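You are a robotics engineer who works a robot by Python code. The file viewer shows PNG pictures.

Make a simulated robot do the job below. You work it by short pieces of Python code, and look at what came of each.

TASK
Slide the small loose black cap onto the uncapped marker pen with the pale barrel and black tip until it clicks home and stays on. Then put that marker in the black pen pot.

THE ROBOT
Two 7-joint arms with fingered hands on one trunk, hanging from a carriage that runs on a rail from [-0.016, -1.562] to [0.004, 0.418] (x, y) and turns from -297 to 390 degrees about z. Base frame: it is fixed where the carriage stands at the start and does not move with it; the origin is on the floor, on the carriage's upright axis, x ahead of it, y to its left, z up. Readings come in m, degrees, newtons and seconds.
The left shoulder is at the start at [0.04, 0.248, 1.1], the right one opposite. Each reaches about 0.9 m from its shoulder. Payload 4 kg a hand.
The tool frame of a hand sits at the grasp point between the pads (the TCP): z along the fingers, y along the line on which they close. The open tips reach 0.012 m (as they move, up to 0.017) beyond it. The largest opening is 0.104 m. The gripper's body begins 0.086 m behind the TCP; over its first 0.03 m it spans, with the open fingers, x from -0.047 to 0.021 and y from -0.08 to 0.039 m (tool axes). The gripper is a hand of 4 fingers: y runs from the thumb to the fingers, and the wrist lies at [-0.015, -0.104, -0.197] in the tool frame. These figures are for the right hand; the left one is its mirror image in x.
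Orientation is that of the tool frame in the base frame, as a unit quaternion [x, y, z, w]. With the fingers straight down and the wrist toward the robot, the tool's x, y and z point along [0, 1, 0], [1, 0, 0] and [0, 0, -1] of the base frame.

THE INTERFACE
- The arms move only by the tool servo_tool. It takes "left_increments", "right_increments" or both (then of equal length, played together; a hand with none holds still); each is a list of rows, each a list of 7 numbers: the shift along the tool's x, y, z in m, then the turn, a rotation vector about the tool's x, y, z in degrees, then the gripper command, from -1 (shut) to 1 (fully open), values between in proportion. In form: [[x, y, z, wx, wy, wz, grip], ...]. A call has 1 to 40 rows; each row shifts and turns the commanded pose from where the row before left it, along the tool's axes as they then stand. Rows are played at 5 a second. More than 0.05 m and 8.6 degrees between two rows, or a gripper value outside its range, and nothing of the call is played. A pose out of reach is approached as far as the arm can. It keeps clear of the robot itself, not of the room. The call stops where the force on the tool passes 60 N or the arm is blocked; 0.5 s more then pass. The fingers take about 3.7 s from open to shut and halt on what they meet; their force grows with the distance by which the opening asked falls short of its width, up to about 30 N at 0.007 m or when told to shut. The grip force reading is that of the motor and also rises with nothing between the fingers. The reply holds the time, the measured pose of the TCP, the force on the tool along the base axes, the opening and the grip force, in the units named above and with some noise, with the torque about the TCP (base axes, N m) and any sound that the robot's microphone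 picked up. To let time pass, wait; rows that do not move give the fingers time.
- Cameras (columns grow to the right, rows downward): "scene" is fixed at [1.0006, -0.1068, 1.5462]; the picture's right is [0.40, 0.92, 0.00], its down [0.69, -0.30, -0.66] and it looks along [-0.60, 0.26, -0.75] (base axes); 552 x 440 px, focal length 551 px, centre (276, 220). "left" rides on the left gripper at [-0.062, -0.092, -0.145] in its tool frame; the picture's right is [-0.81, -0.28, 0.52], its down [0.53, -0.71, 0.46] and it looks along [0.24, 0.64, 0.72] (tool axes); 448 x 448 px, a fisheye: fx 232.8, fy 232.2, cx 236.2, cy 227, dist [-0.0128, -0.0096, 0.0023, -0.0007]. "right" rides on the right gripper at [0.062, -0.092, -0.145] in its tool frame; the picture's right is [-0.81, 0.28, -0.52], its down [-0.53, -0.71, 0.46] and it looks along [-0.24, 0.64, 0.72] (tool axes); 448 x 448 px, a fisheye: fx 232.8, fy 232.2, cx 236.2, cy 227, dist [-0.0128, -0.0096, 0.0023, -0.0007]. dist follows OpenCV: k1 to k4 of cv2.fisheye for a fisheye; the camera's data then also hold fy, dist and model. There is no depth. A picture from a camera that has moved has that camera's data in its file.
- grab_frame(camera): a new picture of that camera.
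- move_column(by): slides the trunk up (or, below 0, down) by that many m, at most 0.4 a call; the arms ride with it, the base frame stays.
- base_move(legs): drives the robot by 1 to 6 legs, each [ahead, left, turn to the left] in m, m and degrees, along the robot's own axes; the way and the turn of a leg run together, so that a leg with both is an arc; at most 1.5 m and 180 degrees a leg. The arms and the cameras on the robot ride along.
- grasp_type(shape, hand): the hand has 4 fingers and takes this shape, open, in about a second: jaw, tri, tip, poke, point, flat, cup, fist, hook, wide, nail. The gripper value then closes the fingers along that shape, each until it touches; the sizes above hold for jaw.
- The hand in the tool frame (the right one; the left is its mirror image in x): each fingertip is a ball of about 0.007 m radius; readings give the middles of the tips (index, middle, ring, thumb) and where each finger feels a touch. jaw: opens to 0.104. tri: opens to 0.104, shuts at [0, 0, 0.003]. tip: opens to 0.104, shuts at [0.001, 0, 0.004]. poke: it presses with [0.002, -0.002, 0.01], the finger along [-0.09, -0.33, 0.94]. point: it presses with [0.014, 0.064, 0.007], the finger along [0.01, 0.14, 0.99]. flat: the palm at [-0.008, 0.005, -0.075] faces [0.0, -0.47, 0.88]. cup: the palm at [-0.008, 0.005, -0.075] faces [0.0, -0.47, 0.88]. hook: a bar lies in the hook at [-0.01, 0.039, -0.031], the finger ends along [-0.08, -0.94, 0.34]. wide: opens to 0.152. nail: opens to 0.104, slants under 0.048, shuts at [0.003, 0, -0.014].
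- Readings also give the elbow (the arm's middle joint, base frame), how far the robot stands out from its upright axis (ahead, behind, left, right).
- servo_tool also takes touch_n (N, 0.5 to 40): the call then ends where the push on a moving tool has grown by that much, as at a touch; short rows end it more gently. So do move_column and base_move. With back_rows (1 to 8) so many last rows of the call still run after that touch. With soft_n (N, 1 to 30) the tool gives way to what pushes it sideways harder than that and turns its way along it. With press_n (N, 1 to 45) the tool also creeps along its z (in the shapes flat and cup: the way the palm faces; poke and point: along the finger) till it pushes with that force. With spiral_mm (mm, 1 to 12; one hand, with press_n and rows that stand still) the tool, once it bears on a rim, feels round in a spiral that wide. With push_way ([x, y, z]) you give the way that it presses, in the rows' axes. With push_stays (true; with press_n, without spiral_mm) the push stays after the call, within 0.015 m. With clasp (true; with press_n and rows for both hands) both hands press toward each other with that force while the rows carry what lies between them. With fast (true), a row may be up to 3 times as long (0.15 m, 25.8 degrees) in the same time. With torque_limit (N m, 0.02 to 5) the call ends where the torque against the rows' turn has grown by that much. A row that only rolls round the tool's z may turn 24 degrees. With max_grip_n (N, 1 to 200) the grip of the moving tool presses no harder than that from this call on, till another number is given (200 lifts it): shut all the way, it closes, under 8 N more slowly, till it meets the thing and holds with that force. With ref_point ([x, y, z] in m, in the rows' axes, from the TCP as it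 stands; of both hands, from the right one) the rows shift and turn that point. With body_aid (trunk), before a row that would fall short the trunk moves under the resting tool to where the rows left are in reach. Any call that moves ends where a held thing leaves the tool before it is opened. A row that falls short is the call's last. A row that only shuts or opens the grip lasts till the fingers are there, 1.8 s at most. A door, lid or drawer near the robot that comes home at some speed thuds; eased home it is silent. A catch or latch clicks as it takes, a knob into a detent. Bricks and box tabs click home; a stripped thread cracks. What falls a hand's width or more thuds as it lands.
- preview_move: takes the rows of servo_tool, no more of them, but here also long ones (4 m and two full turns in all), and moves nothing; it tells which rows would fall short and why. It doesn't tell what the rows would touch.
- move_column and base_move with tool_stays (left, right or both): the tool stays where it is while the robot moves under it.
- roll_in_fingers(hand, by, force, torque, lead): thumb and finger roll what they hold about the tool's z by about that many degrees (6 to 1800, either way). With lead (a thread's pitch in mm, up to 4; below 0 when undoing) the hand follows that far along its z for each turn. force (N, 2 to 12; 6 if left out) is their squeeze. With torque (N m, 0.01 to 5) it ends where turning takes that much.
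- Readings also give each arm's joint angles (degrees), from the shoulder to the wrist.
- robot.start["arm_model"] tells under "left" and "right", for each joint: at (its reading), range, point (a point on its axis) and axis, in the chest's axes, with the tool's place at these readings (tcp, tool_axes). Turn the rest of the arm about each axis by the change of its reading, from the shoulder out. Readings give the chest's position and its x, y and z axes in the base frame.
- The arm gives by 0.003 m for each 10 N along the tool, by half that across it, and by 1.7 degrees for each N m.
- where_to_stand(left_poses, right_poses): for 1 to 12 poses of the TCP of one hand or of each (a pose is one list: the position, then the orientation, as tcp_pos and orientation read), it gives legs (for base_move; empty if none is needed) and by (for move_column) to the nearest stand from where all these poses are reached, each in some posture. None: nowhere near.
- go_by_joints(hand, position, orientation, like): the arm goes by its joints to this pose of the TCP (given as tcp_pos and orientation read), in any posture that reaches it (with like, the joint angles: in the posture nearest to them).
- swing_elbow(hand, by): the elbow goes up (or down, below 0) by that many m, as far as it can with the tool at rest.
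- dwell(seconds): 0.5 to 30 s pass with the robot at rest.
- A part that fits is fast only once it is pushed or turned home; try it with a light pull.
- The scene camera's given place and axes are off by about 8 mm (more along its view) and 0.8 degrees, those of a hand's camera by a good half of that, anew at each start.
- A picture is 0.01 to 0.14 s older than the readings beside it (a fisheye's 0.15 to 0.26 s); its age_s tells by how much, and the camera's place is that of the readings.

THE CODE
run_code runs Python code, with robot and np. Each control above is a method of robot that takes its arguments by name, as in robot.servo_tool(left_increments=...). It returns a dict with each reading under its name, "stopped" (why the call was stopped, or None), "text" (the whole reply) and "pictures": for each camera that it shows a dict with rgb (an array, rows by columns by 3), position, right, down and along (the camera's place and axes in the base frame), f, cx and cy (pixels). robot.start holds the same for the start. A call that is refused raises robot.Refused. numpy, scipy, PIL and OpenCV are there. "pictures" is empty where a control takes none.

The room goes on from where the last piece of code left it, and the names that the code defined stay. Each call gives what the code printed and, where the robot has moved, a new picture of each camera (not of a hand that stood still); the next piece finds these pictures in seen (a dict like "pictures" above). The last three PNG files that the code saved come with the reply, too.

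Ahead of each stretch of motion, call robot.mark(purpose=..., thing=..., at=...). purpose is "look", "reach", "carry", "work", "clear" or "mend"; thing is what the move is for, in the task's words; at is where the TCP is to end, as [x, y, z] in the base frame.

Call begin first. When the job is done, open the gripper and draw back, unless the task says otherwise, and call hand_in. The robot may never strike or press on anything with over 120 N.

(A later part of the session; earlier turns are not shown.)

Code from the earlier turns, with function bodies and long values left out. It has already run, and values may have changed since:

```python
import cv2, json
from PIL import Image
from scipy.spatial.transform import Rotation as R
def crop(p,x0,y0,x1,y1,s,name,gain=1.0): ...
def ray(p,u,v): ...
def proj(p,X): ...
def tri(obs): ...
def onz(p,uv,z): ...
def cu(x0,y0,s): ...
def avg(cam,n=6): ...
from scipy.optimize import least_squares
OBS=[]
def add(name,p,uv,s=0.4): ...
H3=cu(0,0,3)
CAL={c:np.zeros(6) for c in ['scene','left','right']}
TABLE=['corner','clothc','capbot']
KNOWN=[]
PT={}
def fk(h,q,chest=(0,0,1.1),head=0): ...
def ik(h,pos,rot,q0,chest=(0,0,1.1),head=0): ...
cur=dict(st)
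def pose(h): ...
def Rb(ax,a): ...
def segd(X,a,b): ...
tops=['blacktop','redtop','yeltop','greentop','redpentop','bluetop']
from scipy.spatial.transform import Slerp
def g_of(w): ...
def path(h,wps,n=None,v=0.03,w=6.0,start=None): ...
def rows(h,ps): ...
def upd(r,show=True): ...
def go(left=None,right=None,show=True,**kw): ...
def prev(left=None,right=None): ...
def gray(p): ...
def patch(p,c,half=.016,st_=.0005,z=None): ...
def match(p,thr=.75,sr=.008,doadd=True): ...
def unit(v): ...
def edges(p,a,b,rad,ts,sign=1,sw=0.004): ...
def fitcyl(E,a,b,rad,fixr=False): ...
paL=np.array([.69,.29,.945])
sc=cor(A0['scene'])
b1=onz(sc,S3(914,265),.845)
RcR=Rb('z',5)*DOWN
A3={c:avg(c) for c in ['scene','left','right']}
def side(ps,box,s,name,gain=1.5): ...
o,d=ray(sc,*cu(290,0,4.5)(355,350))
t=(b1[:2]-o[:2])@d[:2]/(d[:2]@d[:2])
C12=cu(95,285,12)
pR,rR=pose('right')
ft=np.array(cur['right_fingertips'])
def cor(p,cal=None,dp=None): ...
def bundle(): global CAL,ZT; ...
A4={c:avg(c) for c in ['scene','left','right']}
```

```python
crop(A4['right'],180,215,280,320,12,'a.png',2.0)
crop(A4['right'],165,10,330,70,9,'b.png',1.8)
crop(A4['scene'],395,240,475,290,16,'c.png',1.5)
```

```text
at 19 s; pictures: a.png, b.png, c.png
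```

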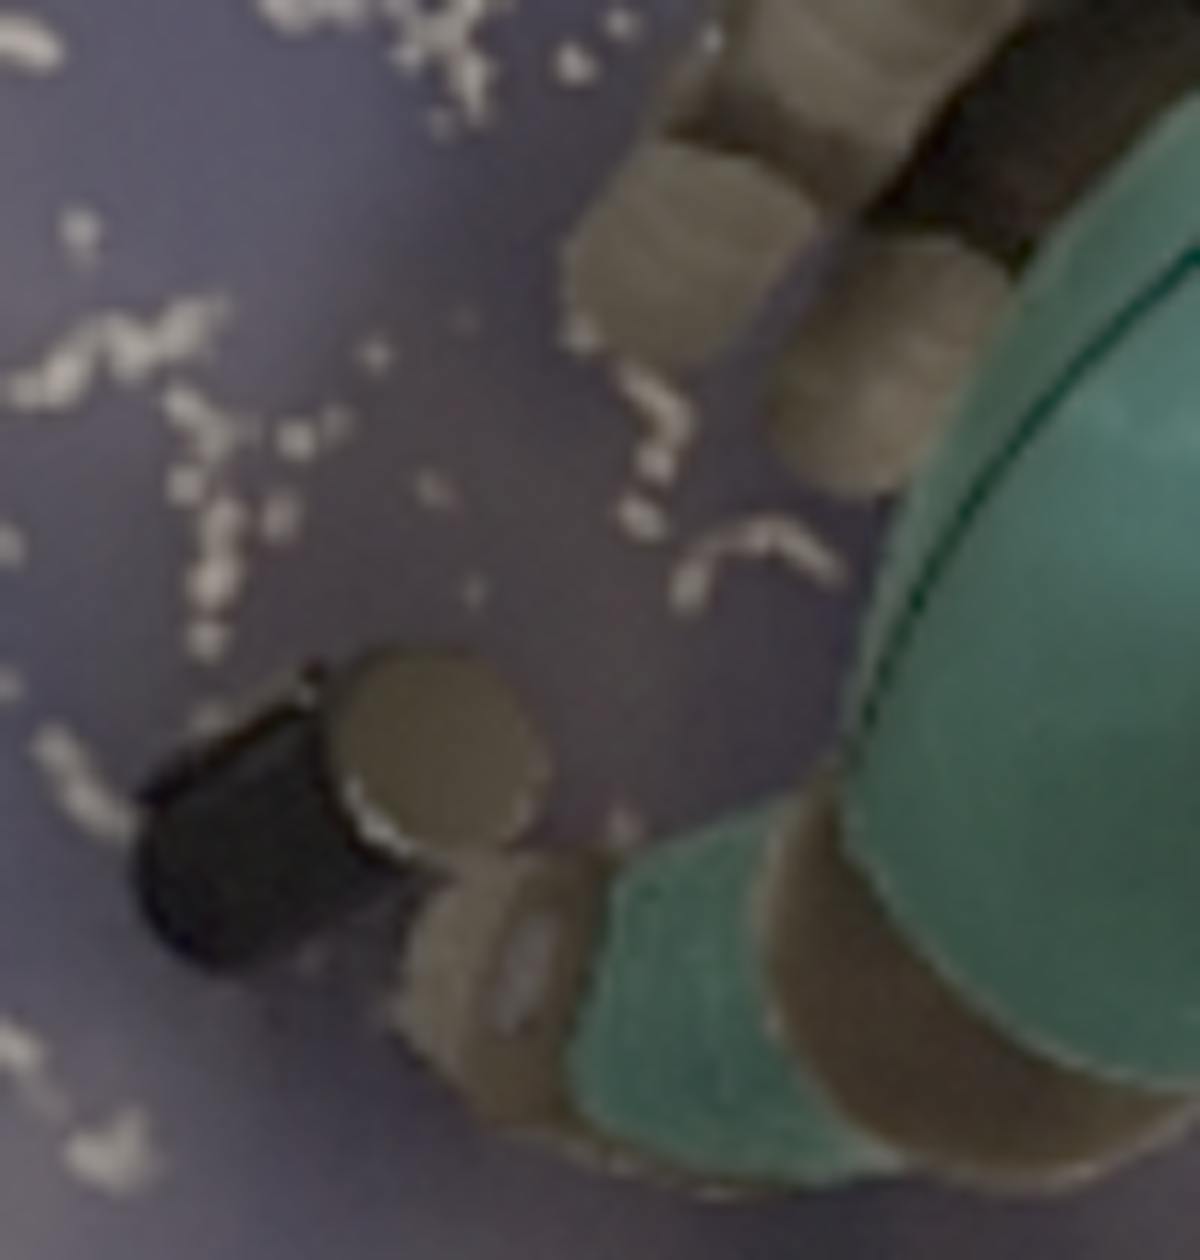

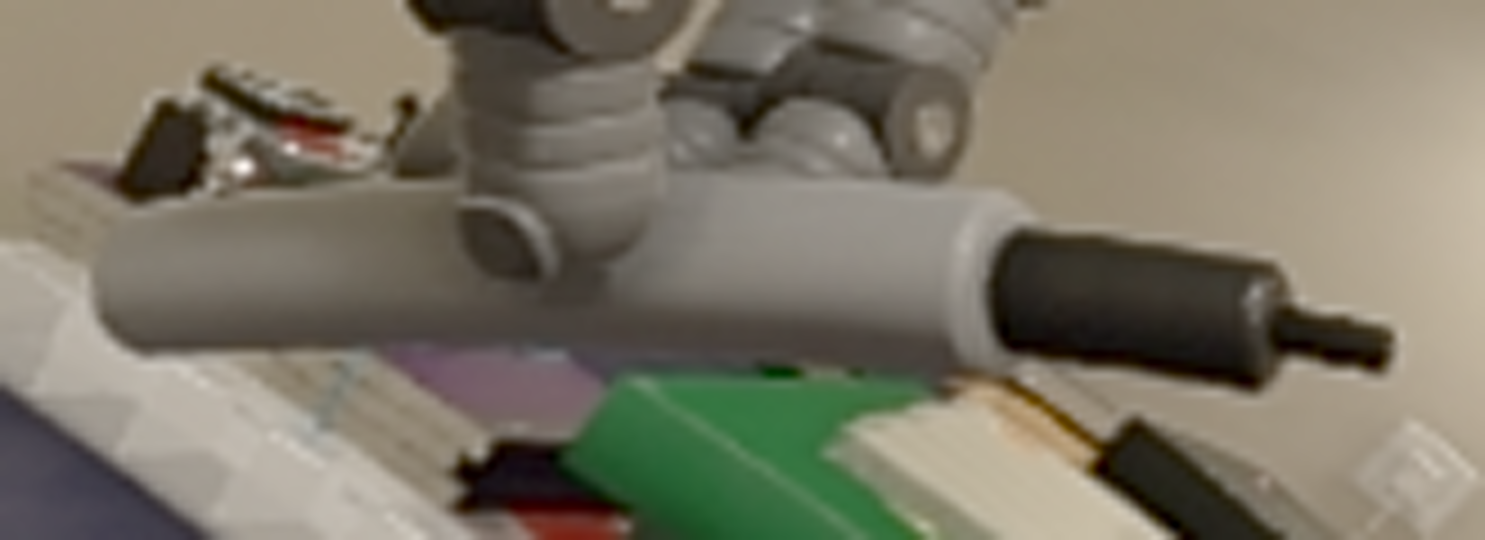

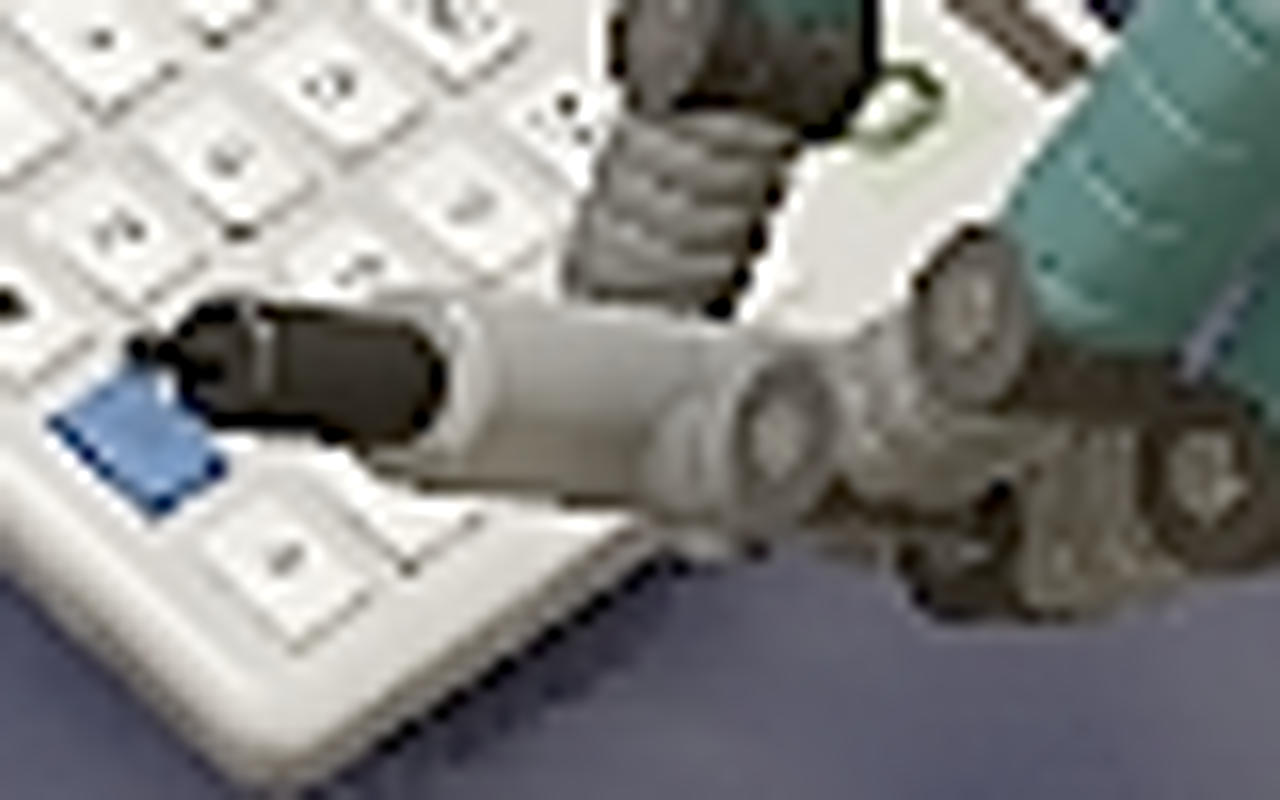

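```python
Ca=cu(180,215,12);Cb=cu(165,10,9);Cc=cu(395,240,16);Cl=cu(220,180,6)
add('captop',A4['right'],Ca(438,752),.4);add('captop',A4['left'],Cl(862,944),.4)
add('calc_blue',A4['right'],H3(181,609),.5);add('socket',A4['right'],H3(967,190),.6)
add('bluetop',A4['right'],H3(1208,1216),.6);add('redpentop',A4['right'],H3(1160,1245),.6)
add('tip4',A4['right'],Cb(1388,347),.5);add('tip4',A4['left'],Cl(528,322),.5);add('tip4',A4['scene'],Cc(148,352),.6)
add('neck4',A4['right'],Cb(1272,326),.5);add('neck4',A4['left'],Cl(470,366),.5);add('neck4',A4['scene'],Cc(222,360),.6)
add('sh4',A4['right'],Cb(1010,288),.6);add('sh4',A4['left'],Cl(345,462),.6);add('sh4',A4['scene'],Cc(400,382),.6)
match(A4['right'],.8);match(A4['left'],.8)
pR,rR=pose('right')
for X,uv in [((.0087,.0262,.004),(660,275)),((-.0087,.0265,.0038),(860,405))]:
    KNOWN.append((pR+rR.apply(X),A4['right'],np.array(Ca(*uv)),1.0))
bundle()
print([(k,PT[k]) for k in ['captop','capbot','tip4','neck4','sh4']])
print('cap in right tool',rR.inv().apply(PT['captop']-pR))
for a,b in [((660,275),(792,842)),((860,405),(848,783)),((505,960),(995,972))]:
    X,e=tri([(cor(A4['right']),Ca(*a)),(cor(A4['left']),Cl(*b))]);print('finger',rR.inv().apply(X-pR),e)
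pL,rL=pose('left')
for k in ['tip4','neck4','sh4']: print(k,rL.inv().apply(PT[k]-pL))
print(np.linalg.norm(PT['tip4']-PT['neck4']),np.linalg.norm(PT['sh4']-PT['neck4']),unit(PT['tip4']-PT['sh4']))
q=cor(A4['right'])
def width(q,a,b,X): return np.linalg.norm(ray(q,*a)[1]-ray(q,*b)[1])*np.linalg.norm(X-q['position'])
print('cap dia',width(q,Ca(375,660),Ca(503,843),PT['captop']),'neck',width(q,Cb(1265,262),Cb(1245,383),PT['neck4']),width(q,Cb(1035,230),Cb(1025,348),PT['sh4']),'tip',width(q,Cb(1365,320),Cb(1358,365),PT['tip4']))
```

```text
t_a 0.98 [ 0.2 -0.7]; t_b 0.96 [ 0.  -0.2]; t_c 0.98 [-0.7 -0.9]; t_d 0.89 [-0.7 -0.1]; t_e 0.88 [-1.1  0.6]; t_f 0.93 [-1.3 -0.3]; t_g 0.91 [-1.7 -0.2]; t_j 0.95 [-1.4 -0.6]; 
t_a 0.96 [ 1.4 -0.4]; t_b 0.93 [ 1.3 -0.3]; t_c 0.96 [ 1.4 -0.6]; t_d 0.83 [ 1.4 -0.4]; t_f 0.88 [ 1.3 -0.4]; t_g 0.85 [ 1.3 -0.4]; t_h 0.8 [ 1.4 -0.6]; t_i 0.91 [ 1.3 -0.3]; t_j 0.92 [ 1.5 -0.5]; 
cost 51.139353946527606 260 table 0.7493048067324085
scene [ 0.006  -0.0015 -0.0085] [-0.2122  0.5105  0.3394]
left [-0.0016 -0.0056  0.0046] [0.2329 0.1631 0.1898]
right [ 0.0013  0.0015 -0.0008] [-0.3745 -0.1478 -0.3211]
   left [ 0.6  0.8 -0.4] [-0.09 -0.03  0.03]
   right [-0.   0.5  0.1] [-0.03  0.02 -0.08]
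   left [-0.5  0.3  0.6] [0.11 0.   0.09]
   left [ 0.6 -0.2  0.4] [ 0.13  0.01 -0.05]
   right [ 0.2 -0.5  0.8] [-0.06  0.03  0.02]
   right [ 0.6 -0.2 -1. ] [ 0.04 -0.04 -0.02]
   left [-0.5 -0.3 -0.5] [-0.19  0.08 -0.03]
[('captop', array([0.6034, 0.1726, 0.7903])), ('capbot', array([0.6041, 0.1726, 0.7481])), ('tip4', array([0.6794, 0.2312, 0.9687])), ('neck4', array([0.6812, 0.2388, 0.964 ])), ('sh4', array([0.6845, 0.2564, 0.9536]))]
cap in right tool [-0.      0.0019  0.0351]
finger [0.0073 0.0293 0.0063] [0.0001, 0.0001]
finger [-0.0114  0.0295  0.0063] [0.0006, 0.0006]
finger [ 0.0006 -0.0248  0.0024] [0.0014, 0.0014]
tip4 [-0.0631  0.0034  0.0031]
neck4 [-0.0541  0.003   0.0041]
sh4 [-0.0336  0.0014  0.0062]
0.009085498257639641 0.020691634411650624 [-0.1714 -0.8453  0.506 ]
cap dia 0.016821819829169277 neck 0.010843259148614956 0.010837859719331391 tip 0.003963965173591629
at 19 s; pictures: none, as the robot has not moved
```

```python
pc=np.array([.6025,.1722,.7825])
robot.mark(purpose='reach',thing='the small loose black cap',at=pc.tolist())
r=go(right=path('right',[(pc,RcR,g_of(.029))],n=5)+[[pc,RcR,-1.0]],max_grip_n=18)
A5={c:avg(c,3) for c in ['left','right']}
crop(A5['right'],180,215,280,320,10,'a.png',2.0)
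crop(A5['left'],220,180,448,400,5,'b.png',1.8)
```

```text
clock: 22.2
left_tcp_pos: [0.6912, 0.2889, 0.9457]
left_orientation: [0.769, 0.603, -0.132, 0.169]
left_wrist_force: [0.3, 0.0, -0.2]
left_torque: [-0.02, -0.01, 0.01]
left_width: 0.0082
left_grip_force: 29.8
left_shape: jaw
left_fingertips: [[-0.0047, 0.0096, 0.0027], [0.0112, 0.0083, 0.0034], [0.0256, 0.0041, -0.0009], [-0.0005, -0.0139, 0.0029]]
left_touch: [[-0.0055, 0.0063, 0.0048], [0.0114, 0.0045, 0.0057], [0.0229, 0.0022, 0.0055], [0.0001, -0.0096, 0.0042]]
left_joint angles: [76.2, 53.3, -67.3, 74.5, 97.2, -53.7, 8.5]
left_elbow: [0.2533, 0.493, 1.0622]
right_tcp_pos: [0.6024, 0.1709, 0.7819]
right_orientation: [0.677, 0.736, 0.001, -0.001]
right_wrist_force: [0.5, 0.2, -0.3]
right_torque: [0.02, 0.02, -0.02]
right_width: 0.0075
right_grip_force: 17.7
right_shape: tri
right_fingertips: [[0.0088, 0.0121, 0.0047], [-0.0083, 0.011, 0.0033], [-0.0249, -0.0071, -0.0611], [-0.0013, -0.0114, 0.0033]]
right_touch: [[0.0057, 0.0078, 0.0041], [-0.0054, 0.0083, 0.005], -, [0.0002, -0.0062, 0.0024]]
right_joint angles: [78.6, -9.1, -95.0, 59.2, -133.9, 68.0, -105.8]
right_elbow: [0.3507, -0.1705, 1.0363]
right joints allow a turn about the tool's z of: [30.0, -50.0]
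trunk travel left (down, up): [-0.382, 0.381]
robot x, y, heading: [-0.0009, 0.0007, 0.1]
stands out: [0.743, 0.094, 0.566, 0.313]
chest position: [0.0004, 0.0002, 1.1012]
chest axes: [[1.0, 0.0, 0.0], [0.0, 1.0, 0.0], [0.0, 0.0, 1.0]]
right off aim [-0.0001 -0.0013 -0.0006] [ 0.16  0.01 -0.22]
at 22 s; pictures: scene, right, a.png, b.png
```

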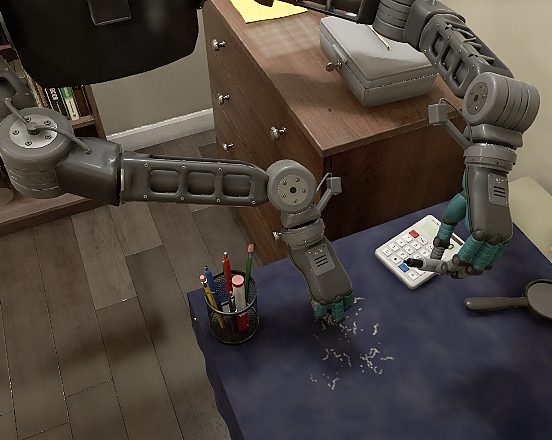

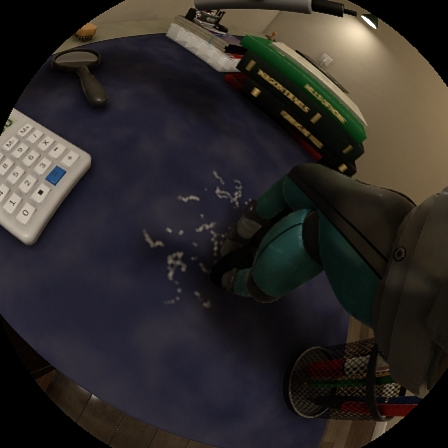

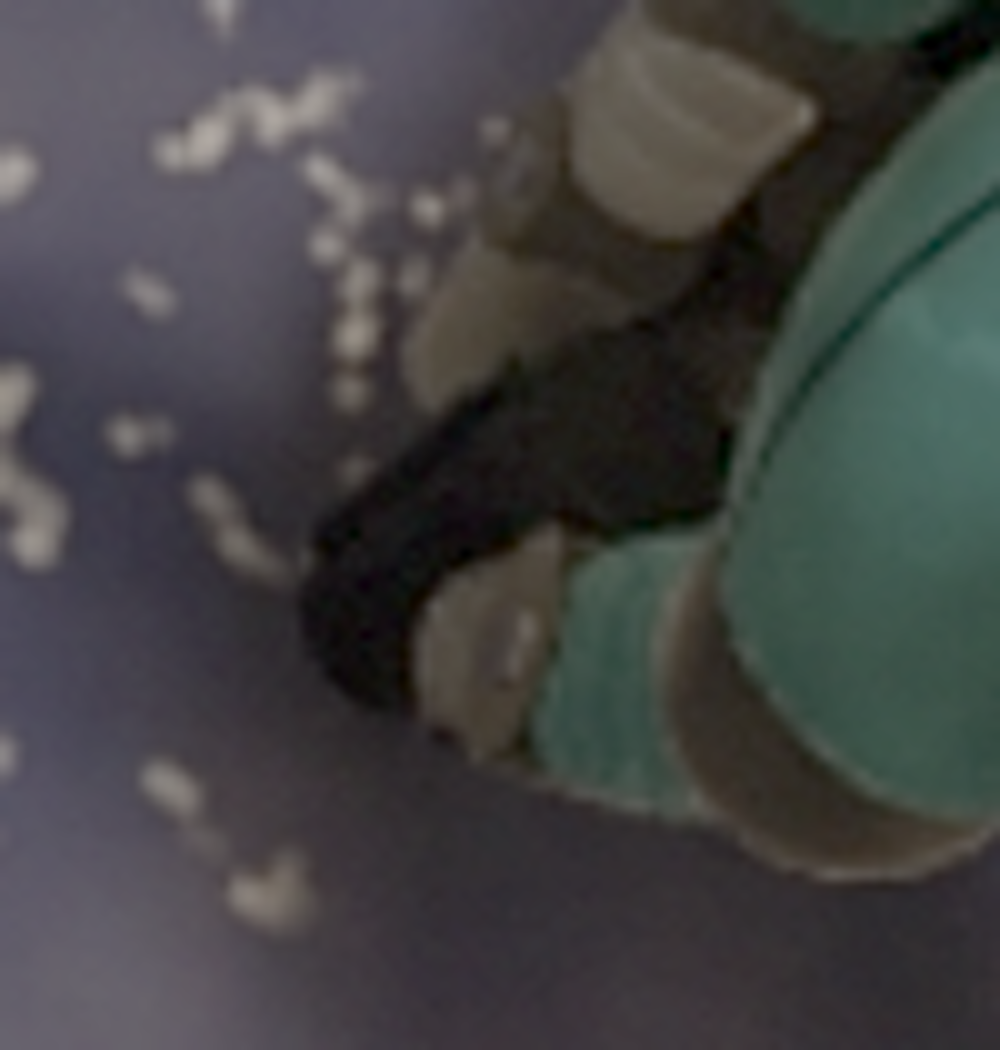

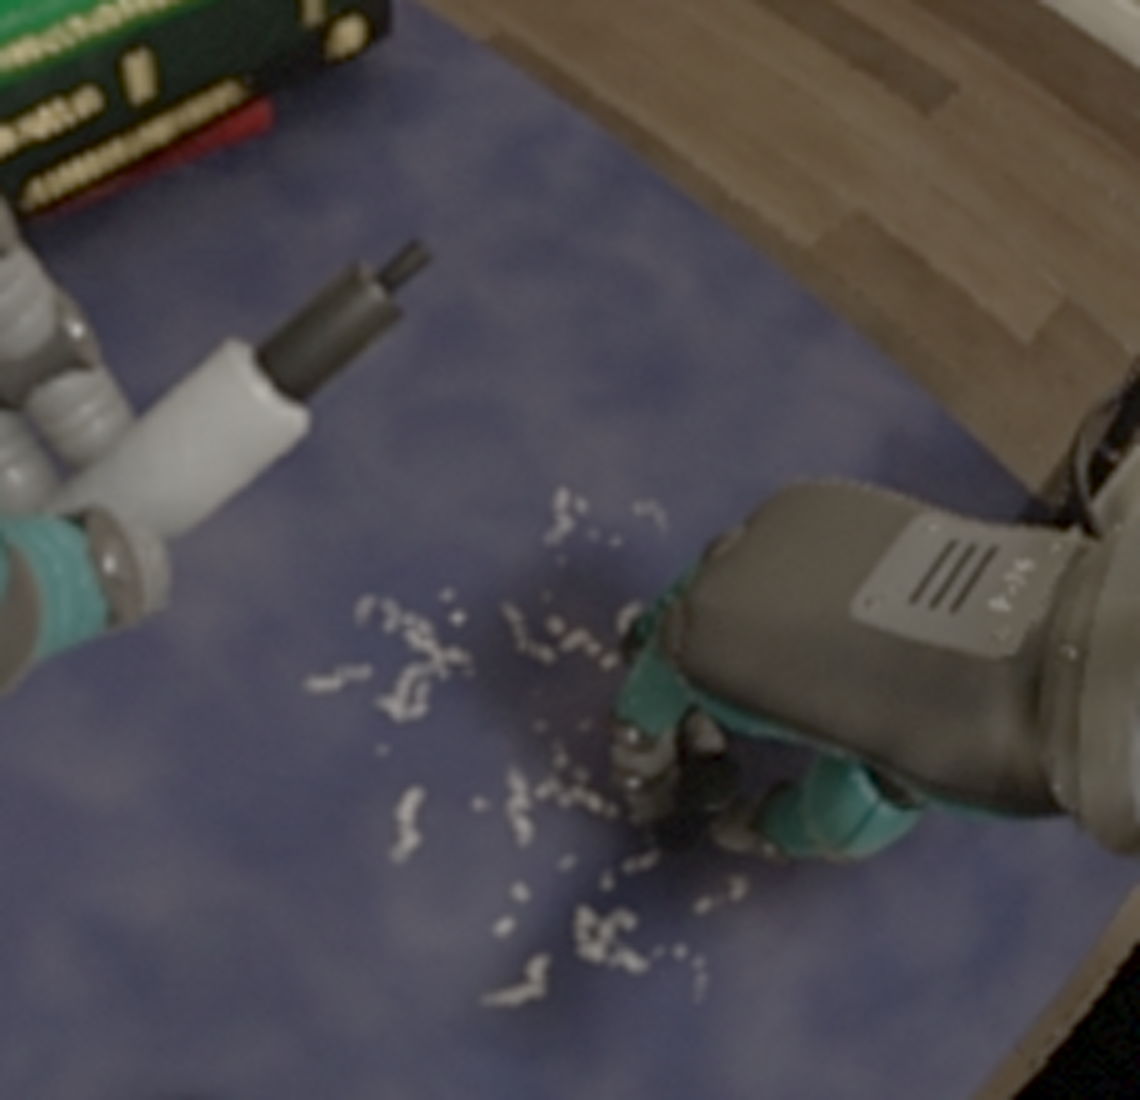

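```python
def frame(z,yh):
    z=unit(z);x=unit(np.cross(yh,z));return R.from_matrix(np.stack([x,np.cross(z,x),z],1))
u=unit([-.115,-.85,.515]);tip=np.array([.683,.231,.970])
RaR=frame(-u,[1,0,-.15]);paR=tip+u*(.033+.02)
sl=Slerp([0,1],R.concatenate([RcR,RaR]))
psR=path('right',[(pc+[.002,0,.045],RcR,-1),(np.array([.635,.168,.925]),sl(.45),-1),(paR,RaR,-1)],n=16)
q=np.array(cur['right_joint angles'])
for i,s_ in enumerate(psR):
    q,e,P=ik('right',s_[0],s_[1],q)
    m=s_[0]+s_[1].apply([0,0,.033])
    if i%2==1: print(i,s_[0],q.round(0),round(e,1),P[3],P[5],round(min(min(segd(PT[n],P[3],P[5]),segd(PT[n],s_[0],P[5])) for n in tops),3),round(np.linalg.norm(m-tip),3))
prev(right=psR)
rw=np.array(rows('right',psR));print(np.linalg.norm(rw[:,:3],axis=1).max(),np.linalg.norm(rw[:,3:6],axis=1).max())
```

```text
1 [0.6034 0.1722 0.8117] [  81.   -9.  -93.   61. -132.   70. -107.] 0.0 [ 0.3521 -0.1693  1.0491] [0.5007 0.1481 1.009 ] 0.089 0.215
3 [0.6073 0.1718 0.8478] [  83.   -5.  -90.   65. -131.   71. -105.] 0.0 [ 0.3576 -0.1868  1.0606] [0.504  0.1337 1.0426] 0.088 0.182
5 [0.6185 0.1698 0.8861] [  83.   -0.  -85.   70. -130.   67. -101.] 0.0 [ 0.3623 -0.2154  1.0641] [0.5132 0.1034 1.0721] 0.09 0.143
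7 [0.6332 0.168  0.921 ] [  82.    4.  -81.   73. -130.   63.  -96.] 0.0 [ 0.3635 -0.2392  1.0614] [0.5244 0.0732 1.092 ] 0.103 0.105
9 [0.6464 0.1698 0.9498] [  81.    7.  -77.   74. -131.   57.  -91.] 0.0 [ 0.3625 -0.2553  1.0534] [0.5328 0.05   1.1008] 0.118 0.072
11 [0.6589 0.1749 0.9729] [  78.    8.  -74.   75. -133.   52.  -86.] 0.0 [ 0.3607 -0.262   1.0432] [0.54   0.0361 1.1019] 0.133 0.044
13 [0.6696 0.1811 0.9886] [  76.    8.  -71.   74. -135.   47.  -81.] 0.0 [ 0.3586 -0.2623  1.0326] [0.5456 0.0298 1.0974] 0.142 0.026
15 [0.6769 0.186  0.9973] [  75.    7.  -69.   73. -138.   44.  -78.] 0.0 [ 0.3568 -0.2599  1.0242] [0.5494 0.028  1.0914] 0.145 0.02
every row is in reach
right fingertips at the last pose, as now bent (base frame): [[0.689, 0.193, 1.002], [0.686, 0.182, 0.988], [0.659, 0.123, 1.008], [0.664, 0.19, 0.996]]
0.020200287965701245 5.559656417939441
at 22 s; pictures: scene
```

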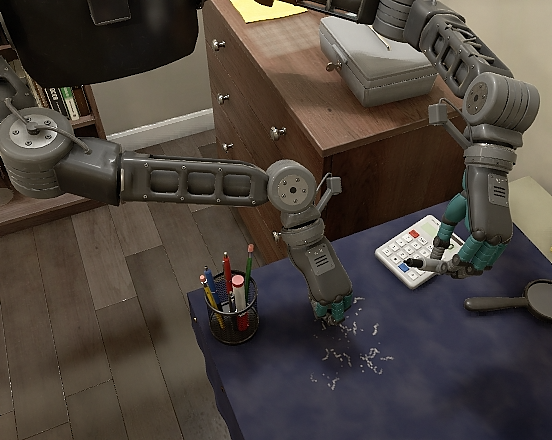

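```python
robot.mark(purpose='carry',thing='the small loose black cap',at=paR.tolist())
r=go(right=psR)
A6={c:avg(c) for c in ['scene','left','right']};cur6=dict(cur)
def views(A):
    crop(A['left'],235,160,415,295,8,'a.png',1.9)
    crop(A['right'],130,225,270,345,10,'b.png',1.9)
    crop(A['scene'],350,225,450,290,14,'c.png',1.9)
views(A6)
```

```text
clock: 25.9
left_tcp_pos: [0.6911, 0.289, 0.9457]
left_orientation: [0.769, 0.603, -0.132, 0.169]
left_wrist_force: [0.1, -0.1, -0.3]
left_torque: [0.01, 0.02, 0.01]
left_width: 0.0079
left_grip_force: 29.7
left_shape: jaw
left_fingertips: [[-0.0047, 0.0096, 0.0027], [0.0107, 0.0092, 0.0033], [0.0274, 0.004, 0.0001], [-0.0001, -0.0133, 0.0016]]
left_touch: [[-0.0045, 0.0061, 0.0043], [0.0107, 0.0041, 0.0046], [0.023, 0.0037, 0.0078], [0.0007, -0.0087, 0.0044]]
left_joint angles: [76.2, 53.3, -67.3, 74.5, 97.2, -53.7, 8.5]
left_elbow: [0.2533, 0.493, 1.0622]
right_tcp_pos: [0.6766, 0.185, 0.9962]
right_orientation: [0.671, 0.553, 0.363, -0.336]
right_wrist_force: [0.2, -0.2, 0.8]
right_torque: [-0.03, -0.01, 0.01]
right_width: 0.0067
right_grip_force: 17.9
right_shape: tri
right_fingertips: [[0.0088, 0.0121, 0.0047], [-0.0093, 0.0109, 0.0039], [-0.0246, -0.0039, -0.066], [-0.0013, -0.0114, 0.0033]]
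right_touch: [[0.0058, 0.0084, 0.0049], [-0.0057, 0.0087, 0.0039], -, [-0.0002, -0.0067, 0.0023]]
right_joint angles: [75.0, 7.4, -70.1, 73.4, -137.6, 43.3, -76.9]
right_elbow: [0.3557, -0.26, 1.0269]
right joints allow a turn about the tool's z of: [70.0, -100.0]
trunk travel left (down, up): [-0.382, 0.381]
robot x, y, heading: [-0.0009, 0.0007, 0.1]
stands out: [0.743, 0.094, 0.566, 0.338]
chest position: [0.0003, 0.0002, 1.1011]
chest axes: [[1.0, 0.0, -0.0001], [0.0, 1.0, 0.0], [0.0001, 0.0, 1.0]]
right off aim [-0.0003 -0.001  -0.0011] [ 0.23 -0.16  0.06]
at 26 s; pictures: scene, right, a.png, b.png, c.png
```

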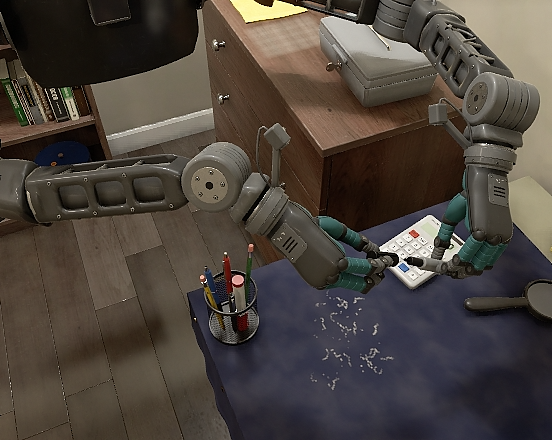

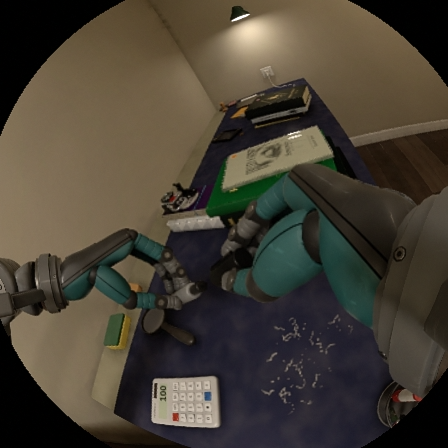

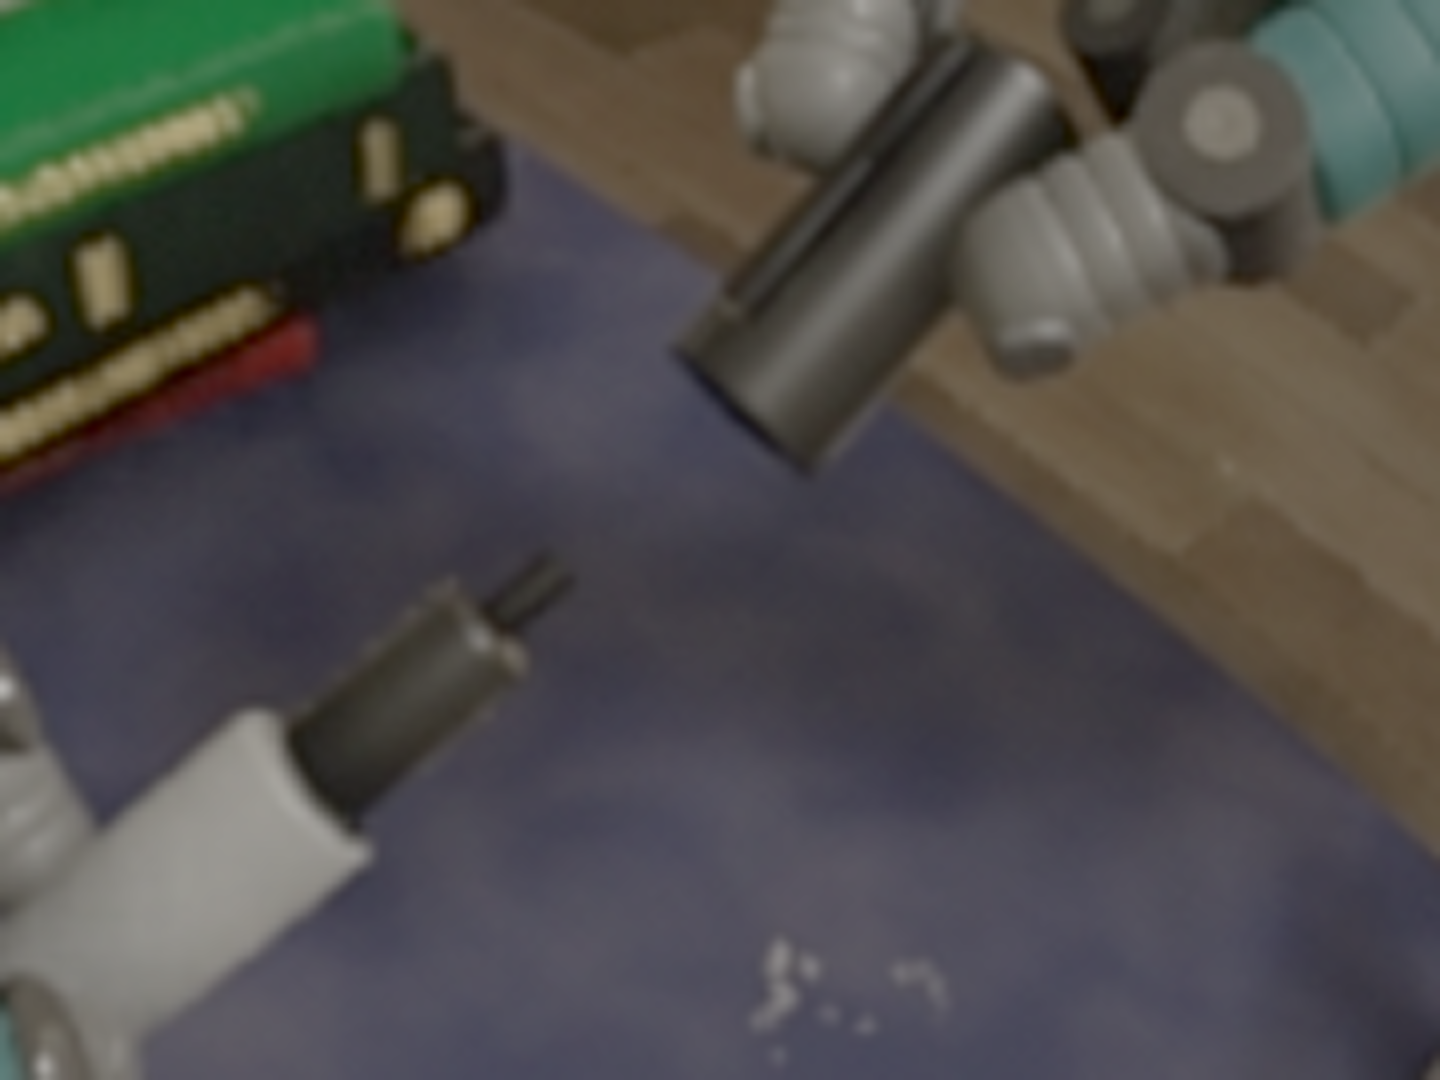

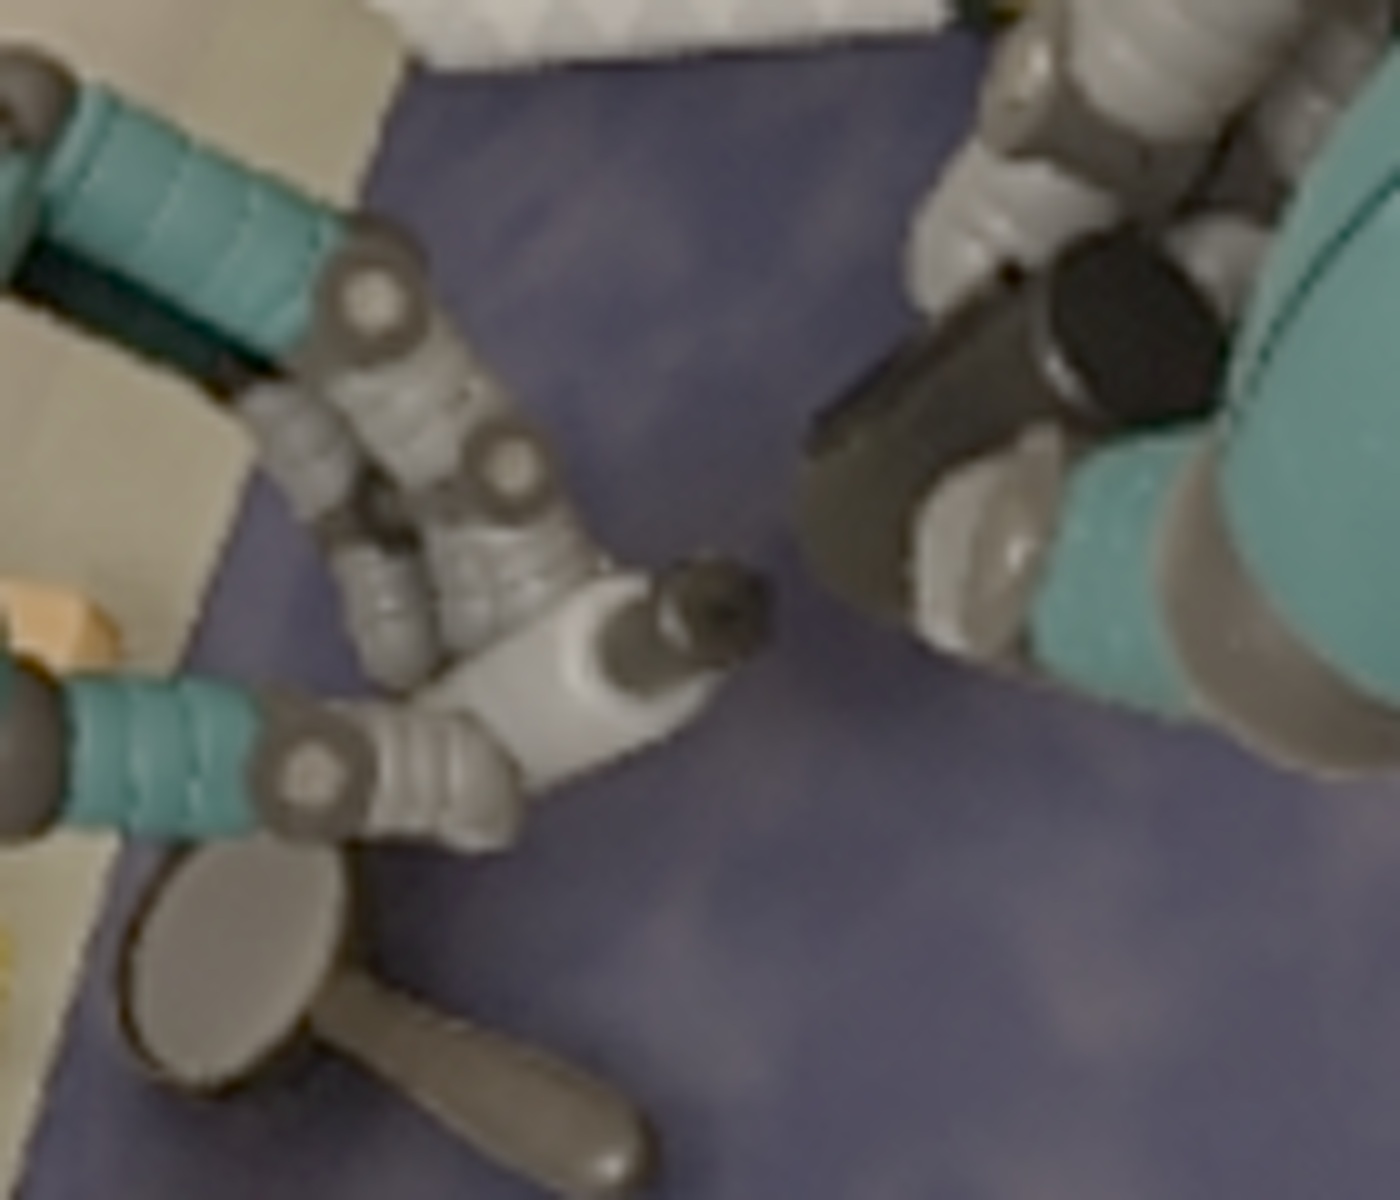

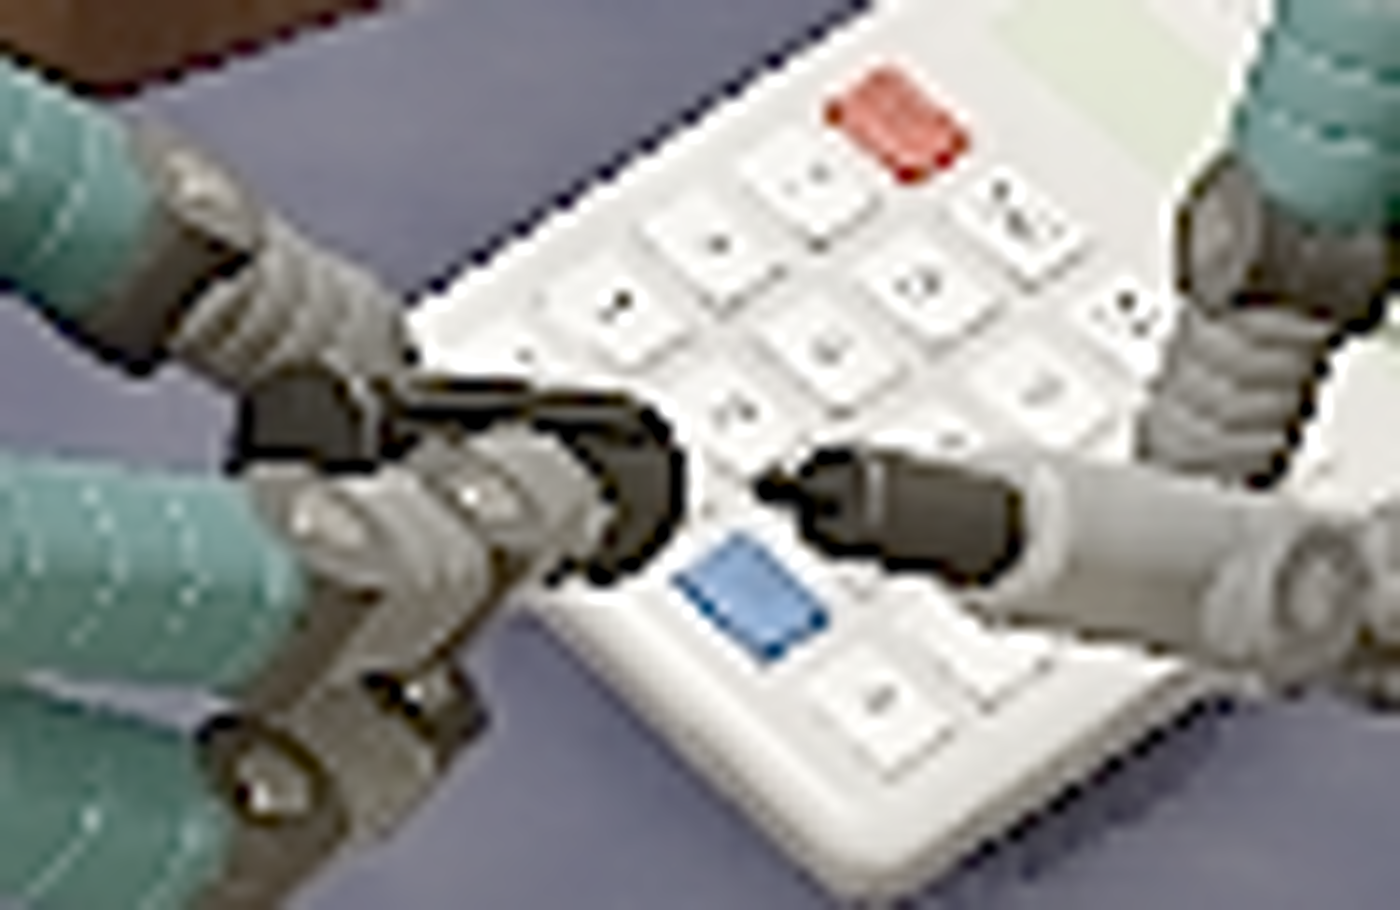

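```python
VL=cu(235,160,8);VR=cu(130,225,10);VS=cu(350,225,14)
def fitpair(A,D):
    """rigid marker and cap through hand-picked points; a small shift per camera takes up its error"""
    off={'tip':(0,.0298),'neck':(0,.0207),'sh':(0,0),'mouth':(1,0),'top':(1,None)}
    Q=[cor(A[c]) for c in ['left','right','scene']];F=[VL,VR,VS]
    T={k:tri([(q,f(*uv)) for q,f,uv in zip(Q,F,v) if uv]) for k,v in D.items() if sum(x is not None for x in v)>1}
    for k in T: print(k,*T[k])
    return {k:v[0] for k,v in T.items()}
D6={'mouth':[(743,413),(885,532),(617,490)],'top':[(1011,78),(1140,328),(303,450)],'tip':[(563,563),(748,592),(768,487)],'neck':[(487,621),(715,610),(845,503)],'sh':[(318,778),(648,650),(985,527)]}
T6=fitpair(A6,D6)
um=unit(T6['tip']-T6['sh']);uc=unit(T6['top']-T6['mouth']);print(um,uc,np.degrees(np.arccos(um@uc)),np.linalg.norm(T6['top']-T6['mouth']))
pR,rR=pose('right');print(rR.inv().apply(T6['mouth']-pR),rR.inv().apply(T6['top']-pR))
def outline(q,a,b,rad):
    ax=unit(b-a);e1=unit(np.cross(ax,a-q['position']));e2=np.cross(ax,e1);t=np.linspace(0,2*np.pi,40)[:,None]
    c=rad*(np.cos(t)*e1+np.sin(t)*e2);s=np.linspace(0,1,20)[:,None]
    return [a+c,b+c,a+s*(b-a)+rad*e1,a+s*(b-a)-rad*e1]
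BOX={'left':(235,160,415,295,8),'right':(130,225,270,345,10),'scene':(350,225,450,290,14)}
def overlay(A,cyls,BOX=BOX):
    for (c,(x0,y0,x1,y1,s)),n in zip(BOX.items(),['a.png','b.png','c.png']):
        crop(A[c],x0,y0,x1,y1,s,n,1.9);im=np.array(Image.open(n));q=cor(A[c])
        for a,b,rad in cyls:
            for cv in outline(q,a,b,rad):
                uv=(proj(q,cv)-[x0,y0]+.5)*s-.5
                cv2.polylines(im,[np.round(uv).astype(np.int32)],False,(255,40,40),1,cv2.LINE_AA)
        Image.fromarray(im).save(n)
def model(sh,um,mo,uc): return [(sh-um*.091,sh,.009),(sh,sh+um*.0207,.0055),(sh+um*.0207,sh+um*.0298,.002),(mo,mo+uc*.041,.0084)]
overlay(A6,model(T6['sh'],um,T6['mouth'],uc))
```

```text
mouth [0.6796 0.213  0.9804] [0.001, 0.0006, 0.0006]
top [0.6784 0.1772 1.0037] [0.0003, 0.0002, 0.0003]
tip [0.6807 0.2324 0.9721] [0.0004, 0.0012, 0.0013]
neck [0.6825 0.2401 0.9675] [0.0002, 0.0009, 0.0008]
sh [0.6849 0.2574 0.9563] [0.0008, 0.0011, 0.001]
[-0.1423 -0.838   0.5268] [-0.0269 -0.838   0.5451] 6.699220179048171 0.042655801961092796
[ 0.0008 -0.0008  0.0322] [ 0.0028  0.0027 -0.0102]
at 26 s; pictures: a.png, b.png, c.png
```

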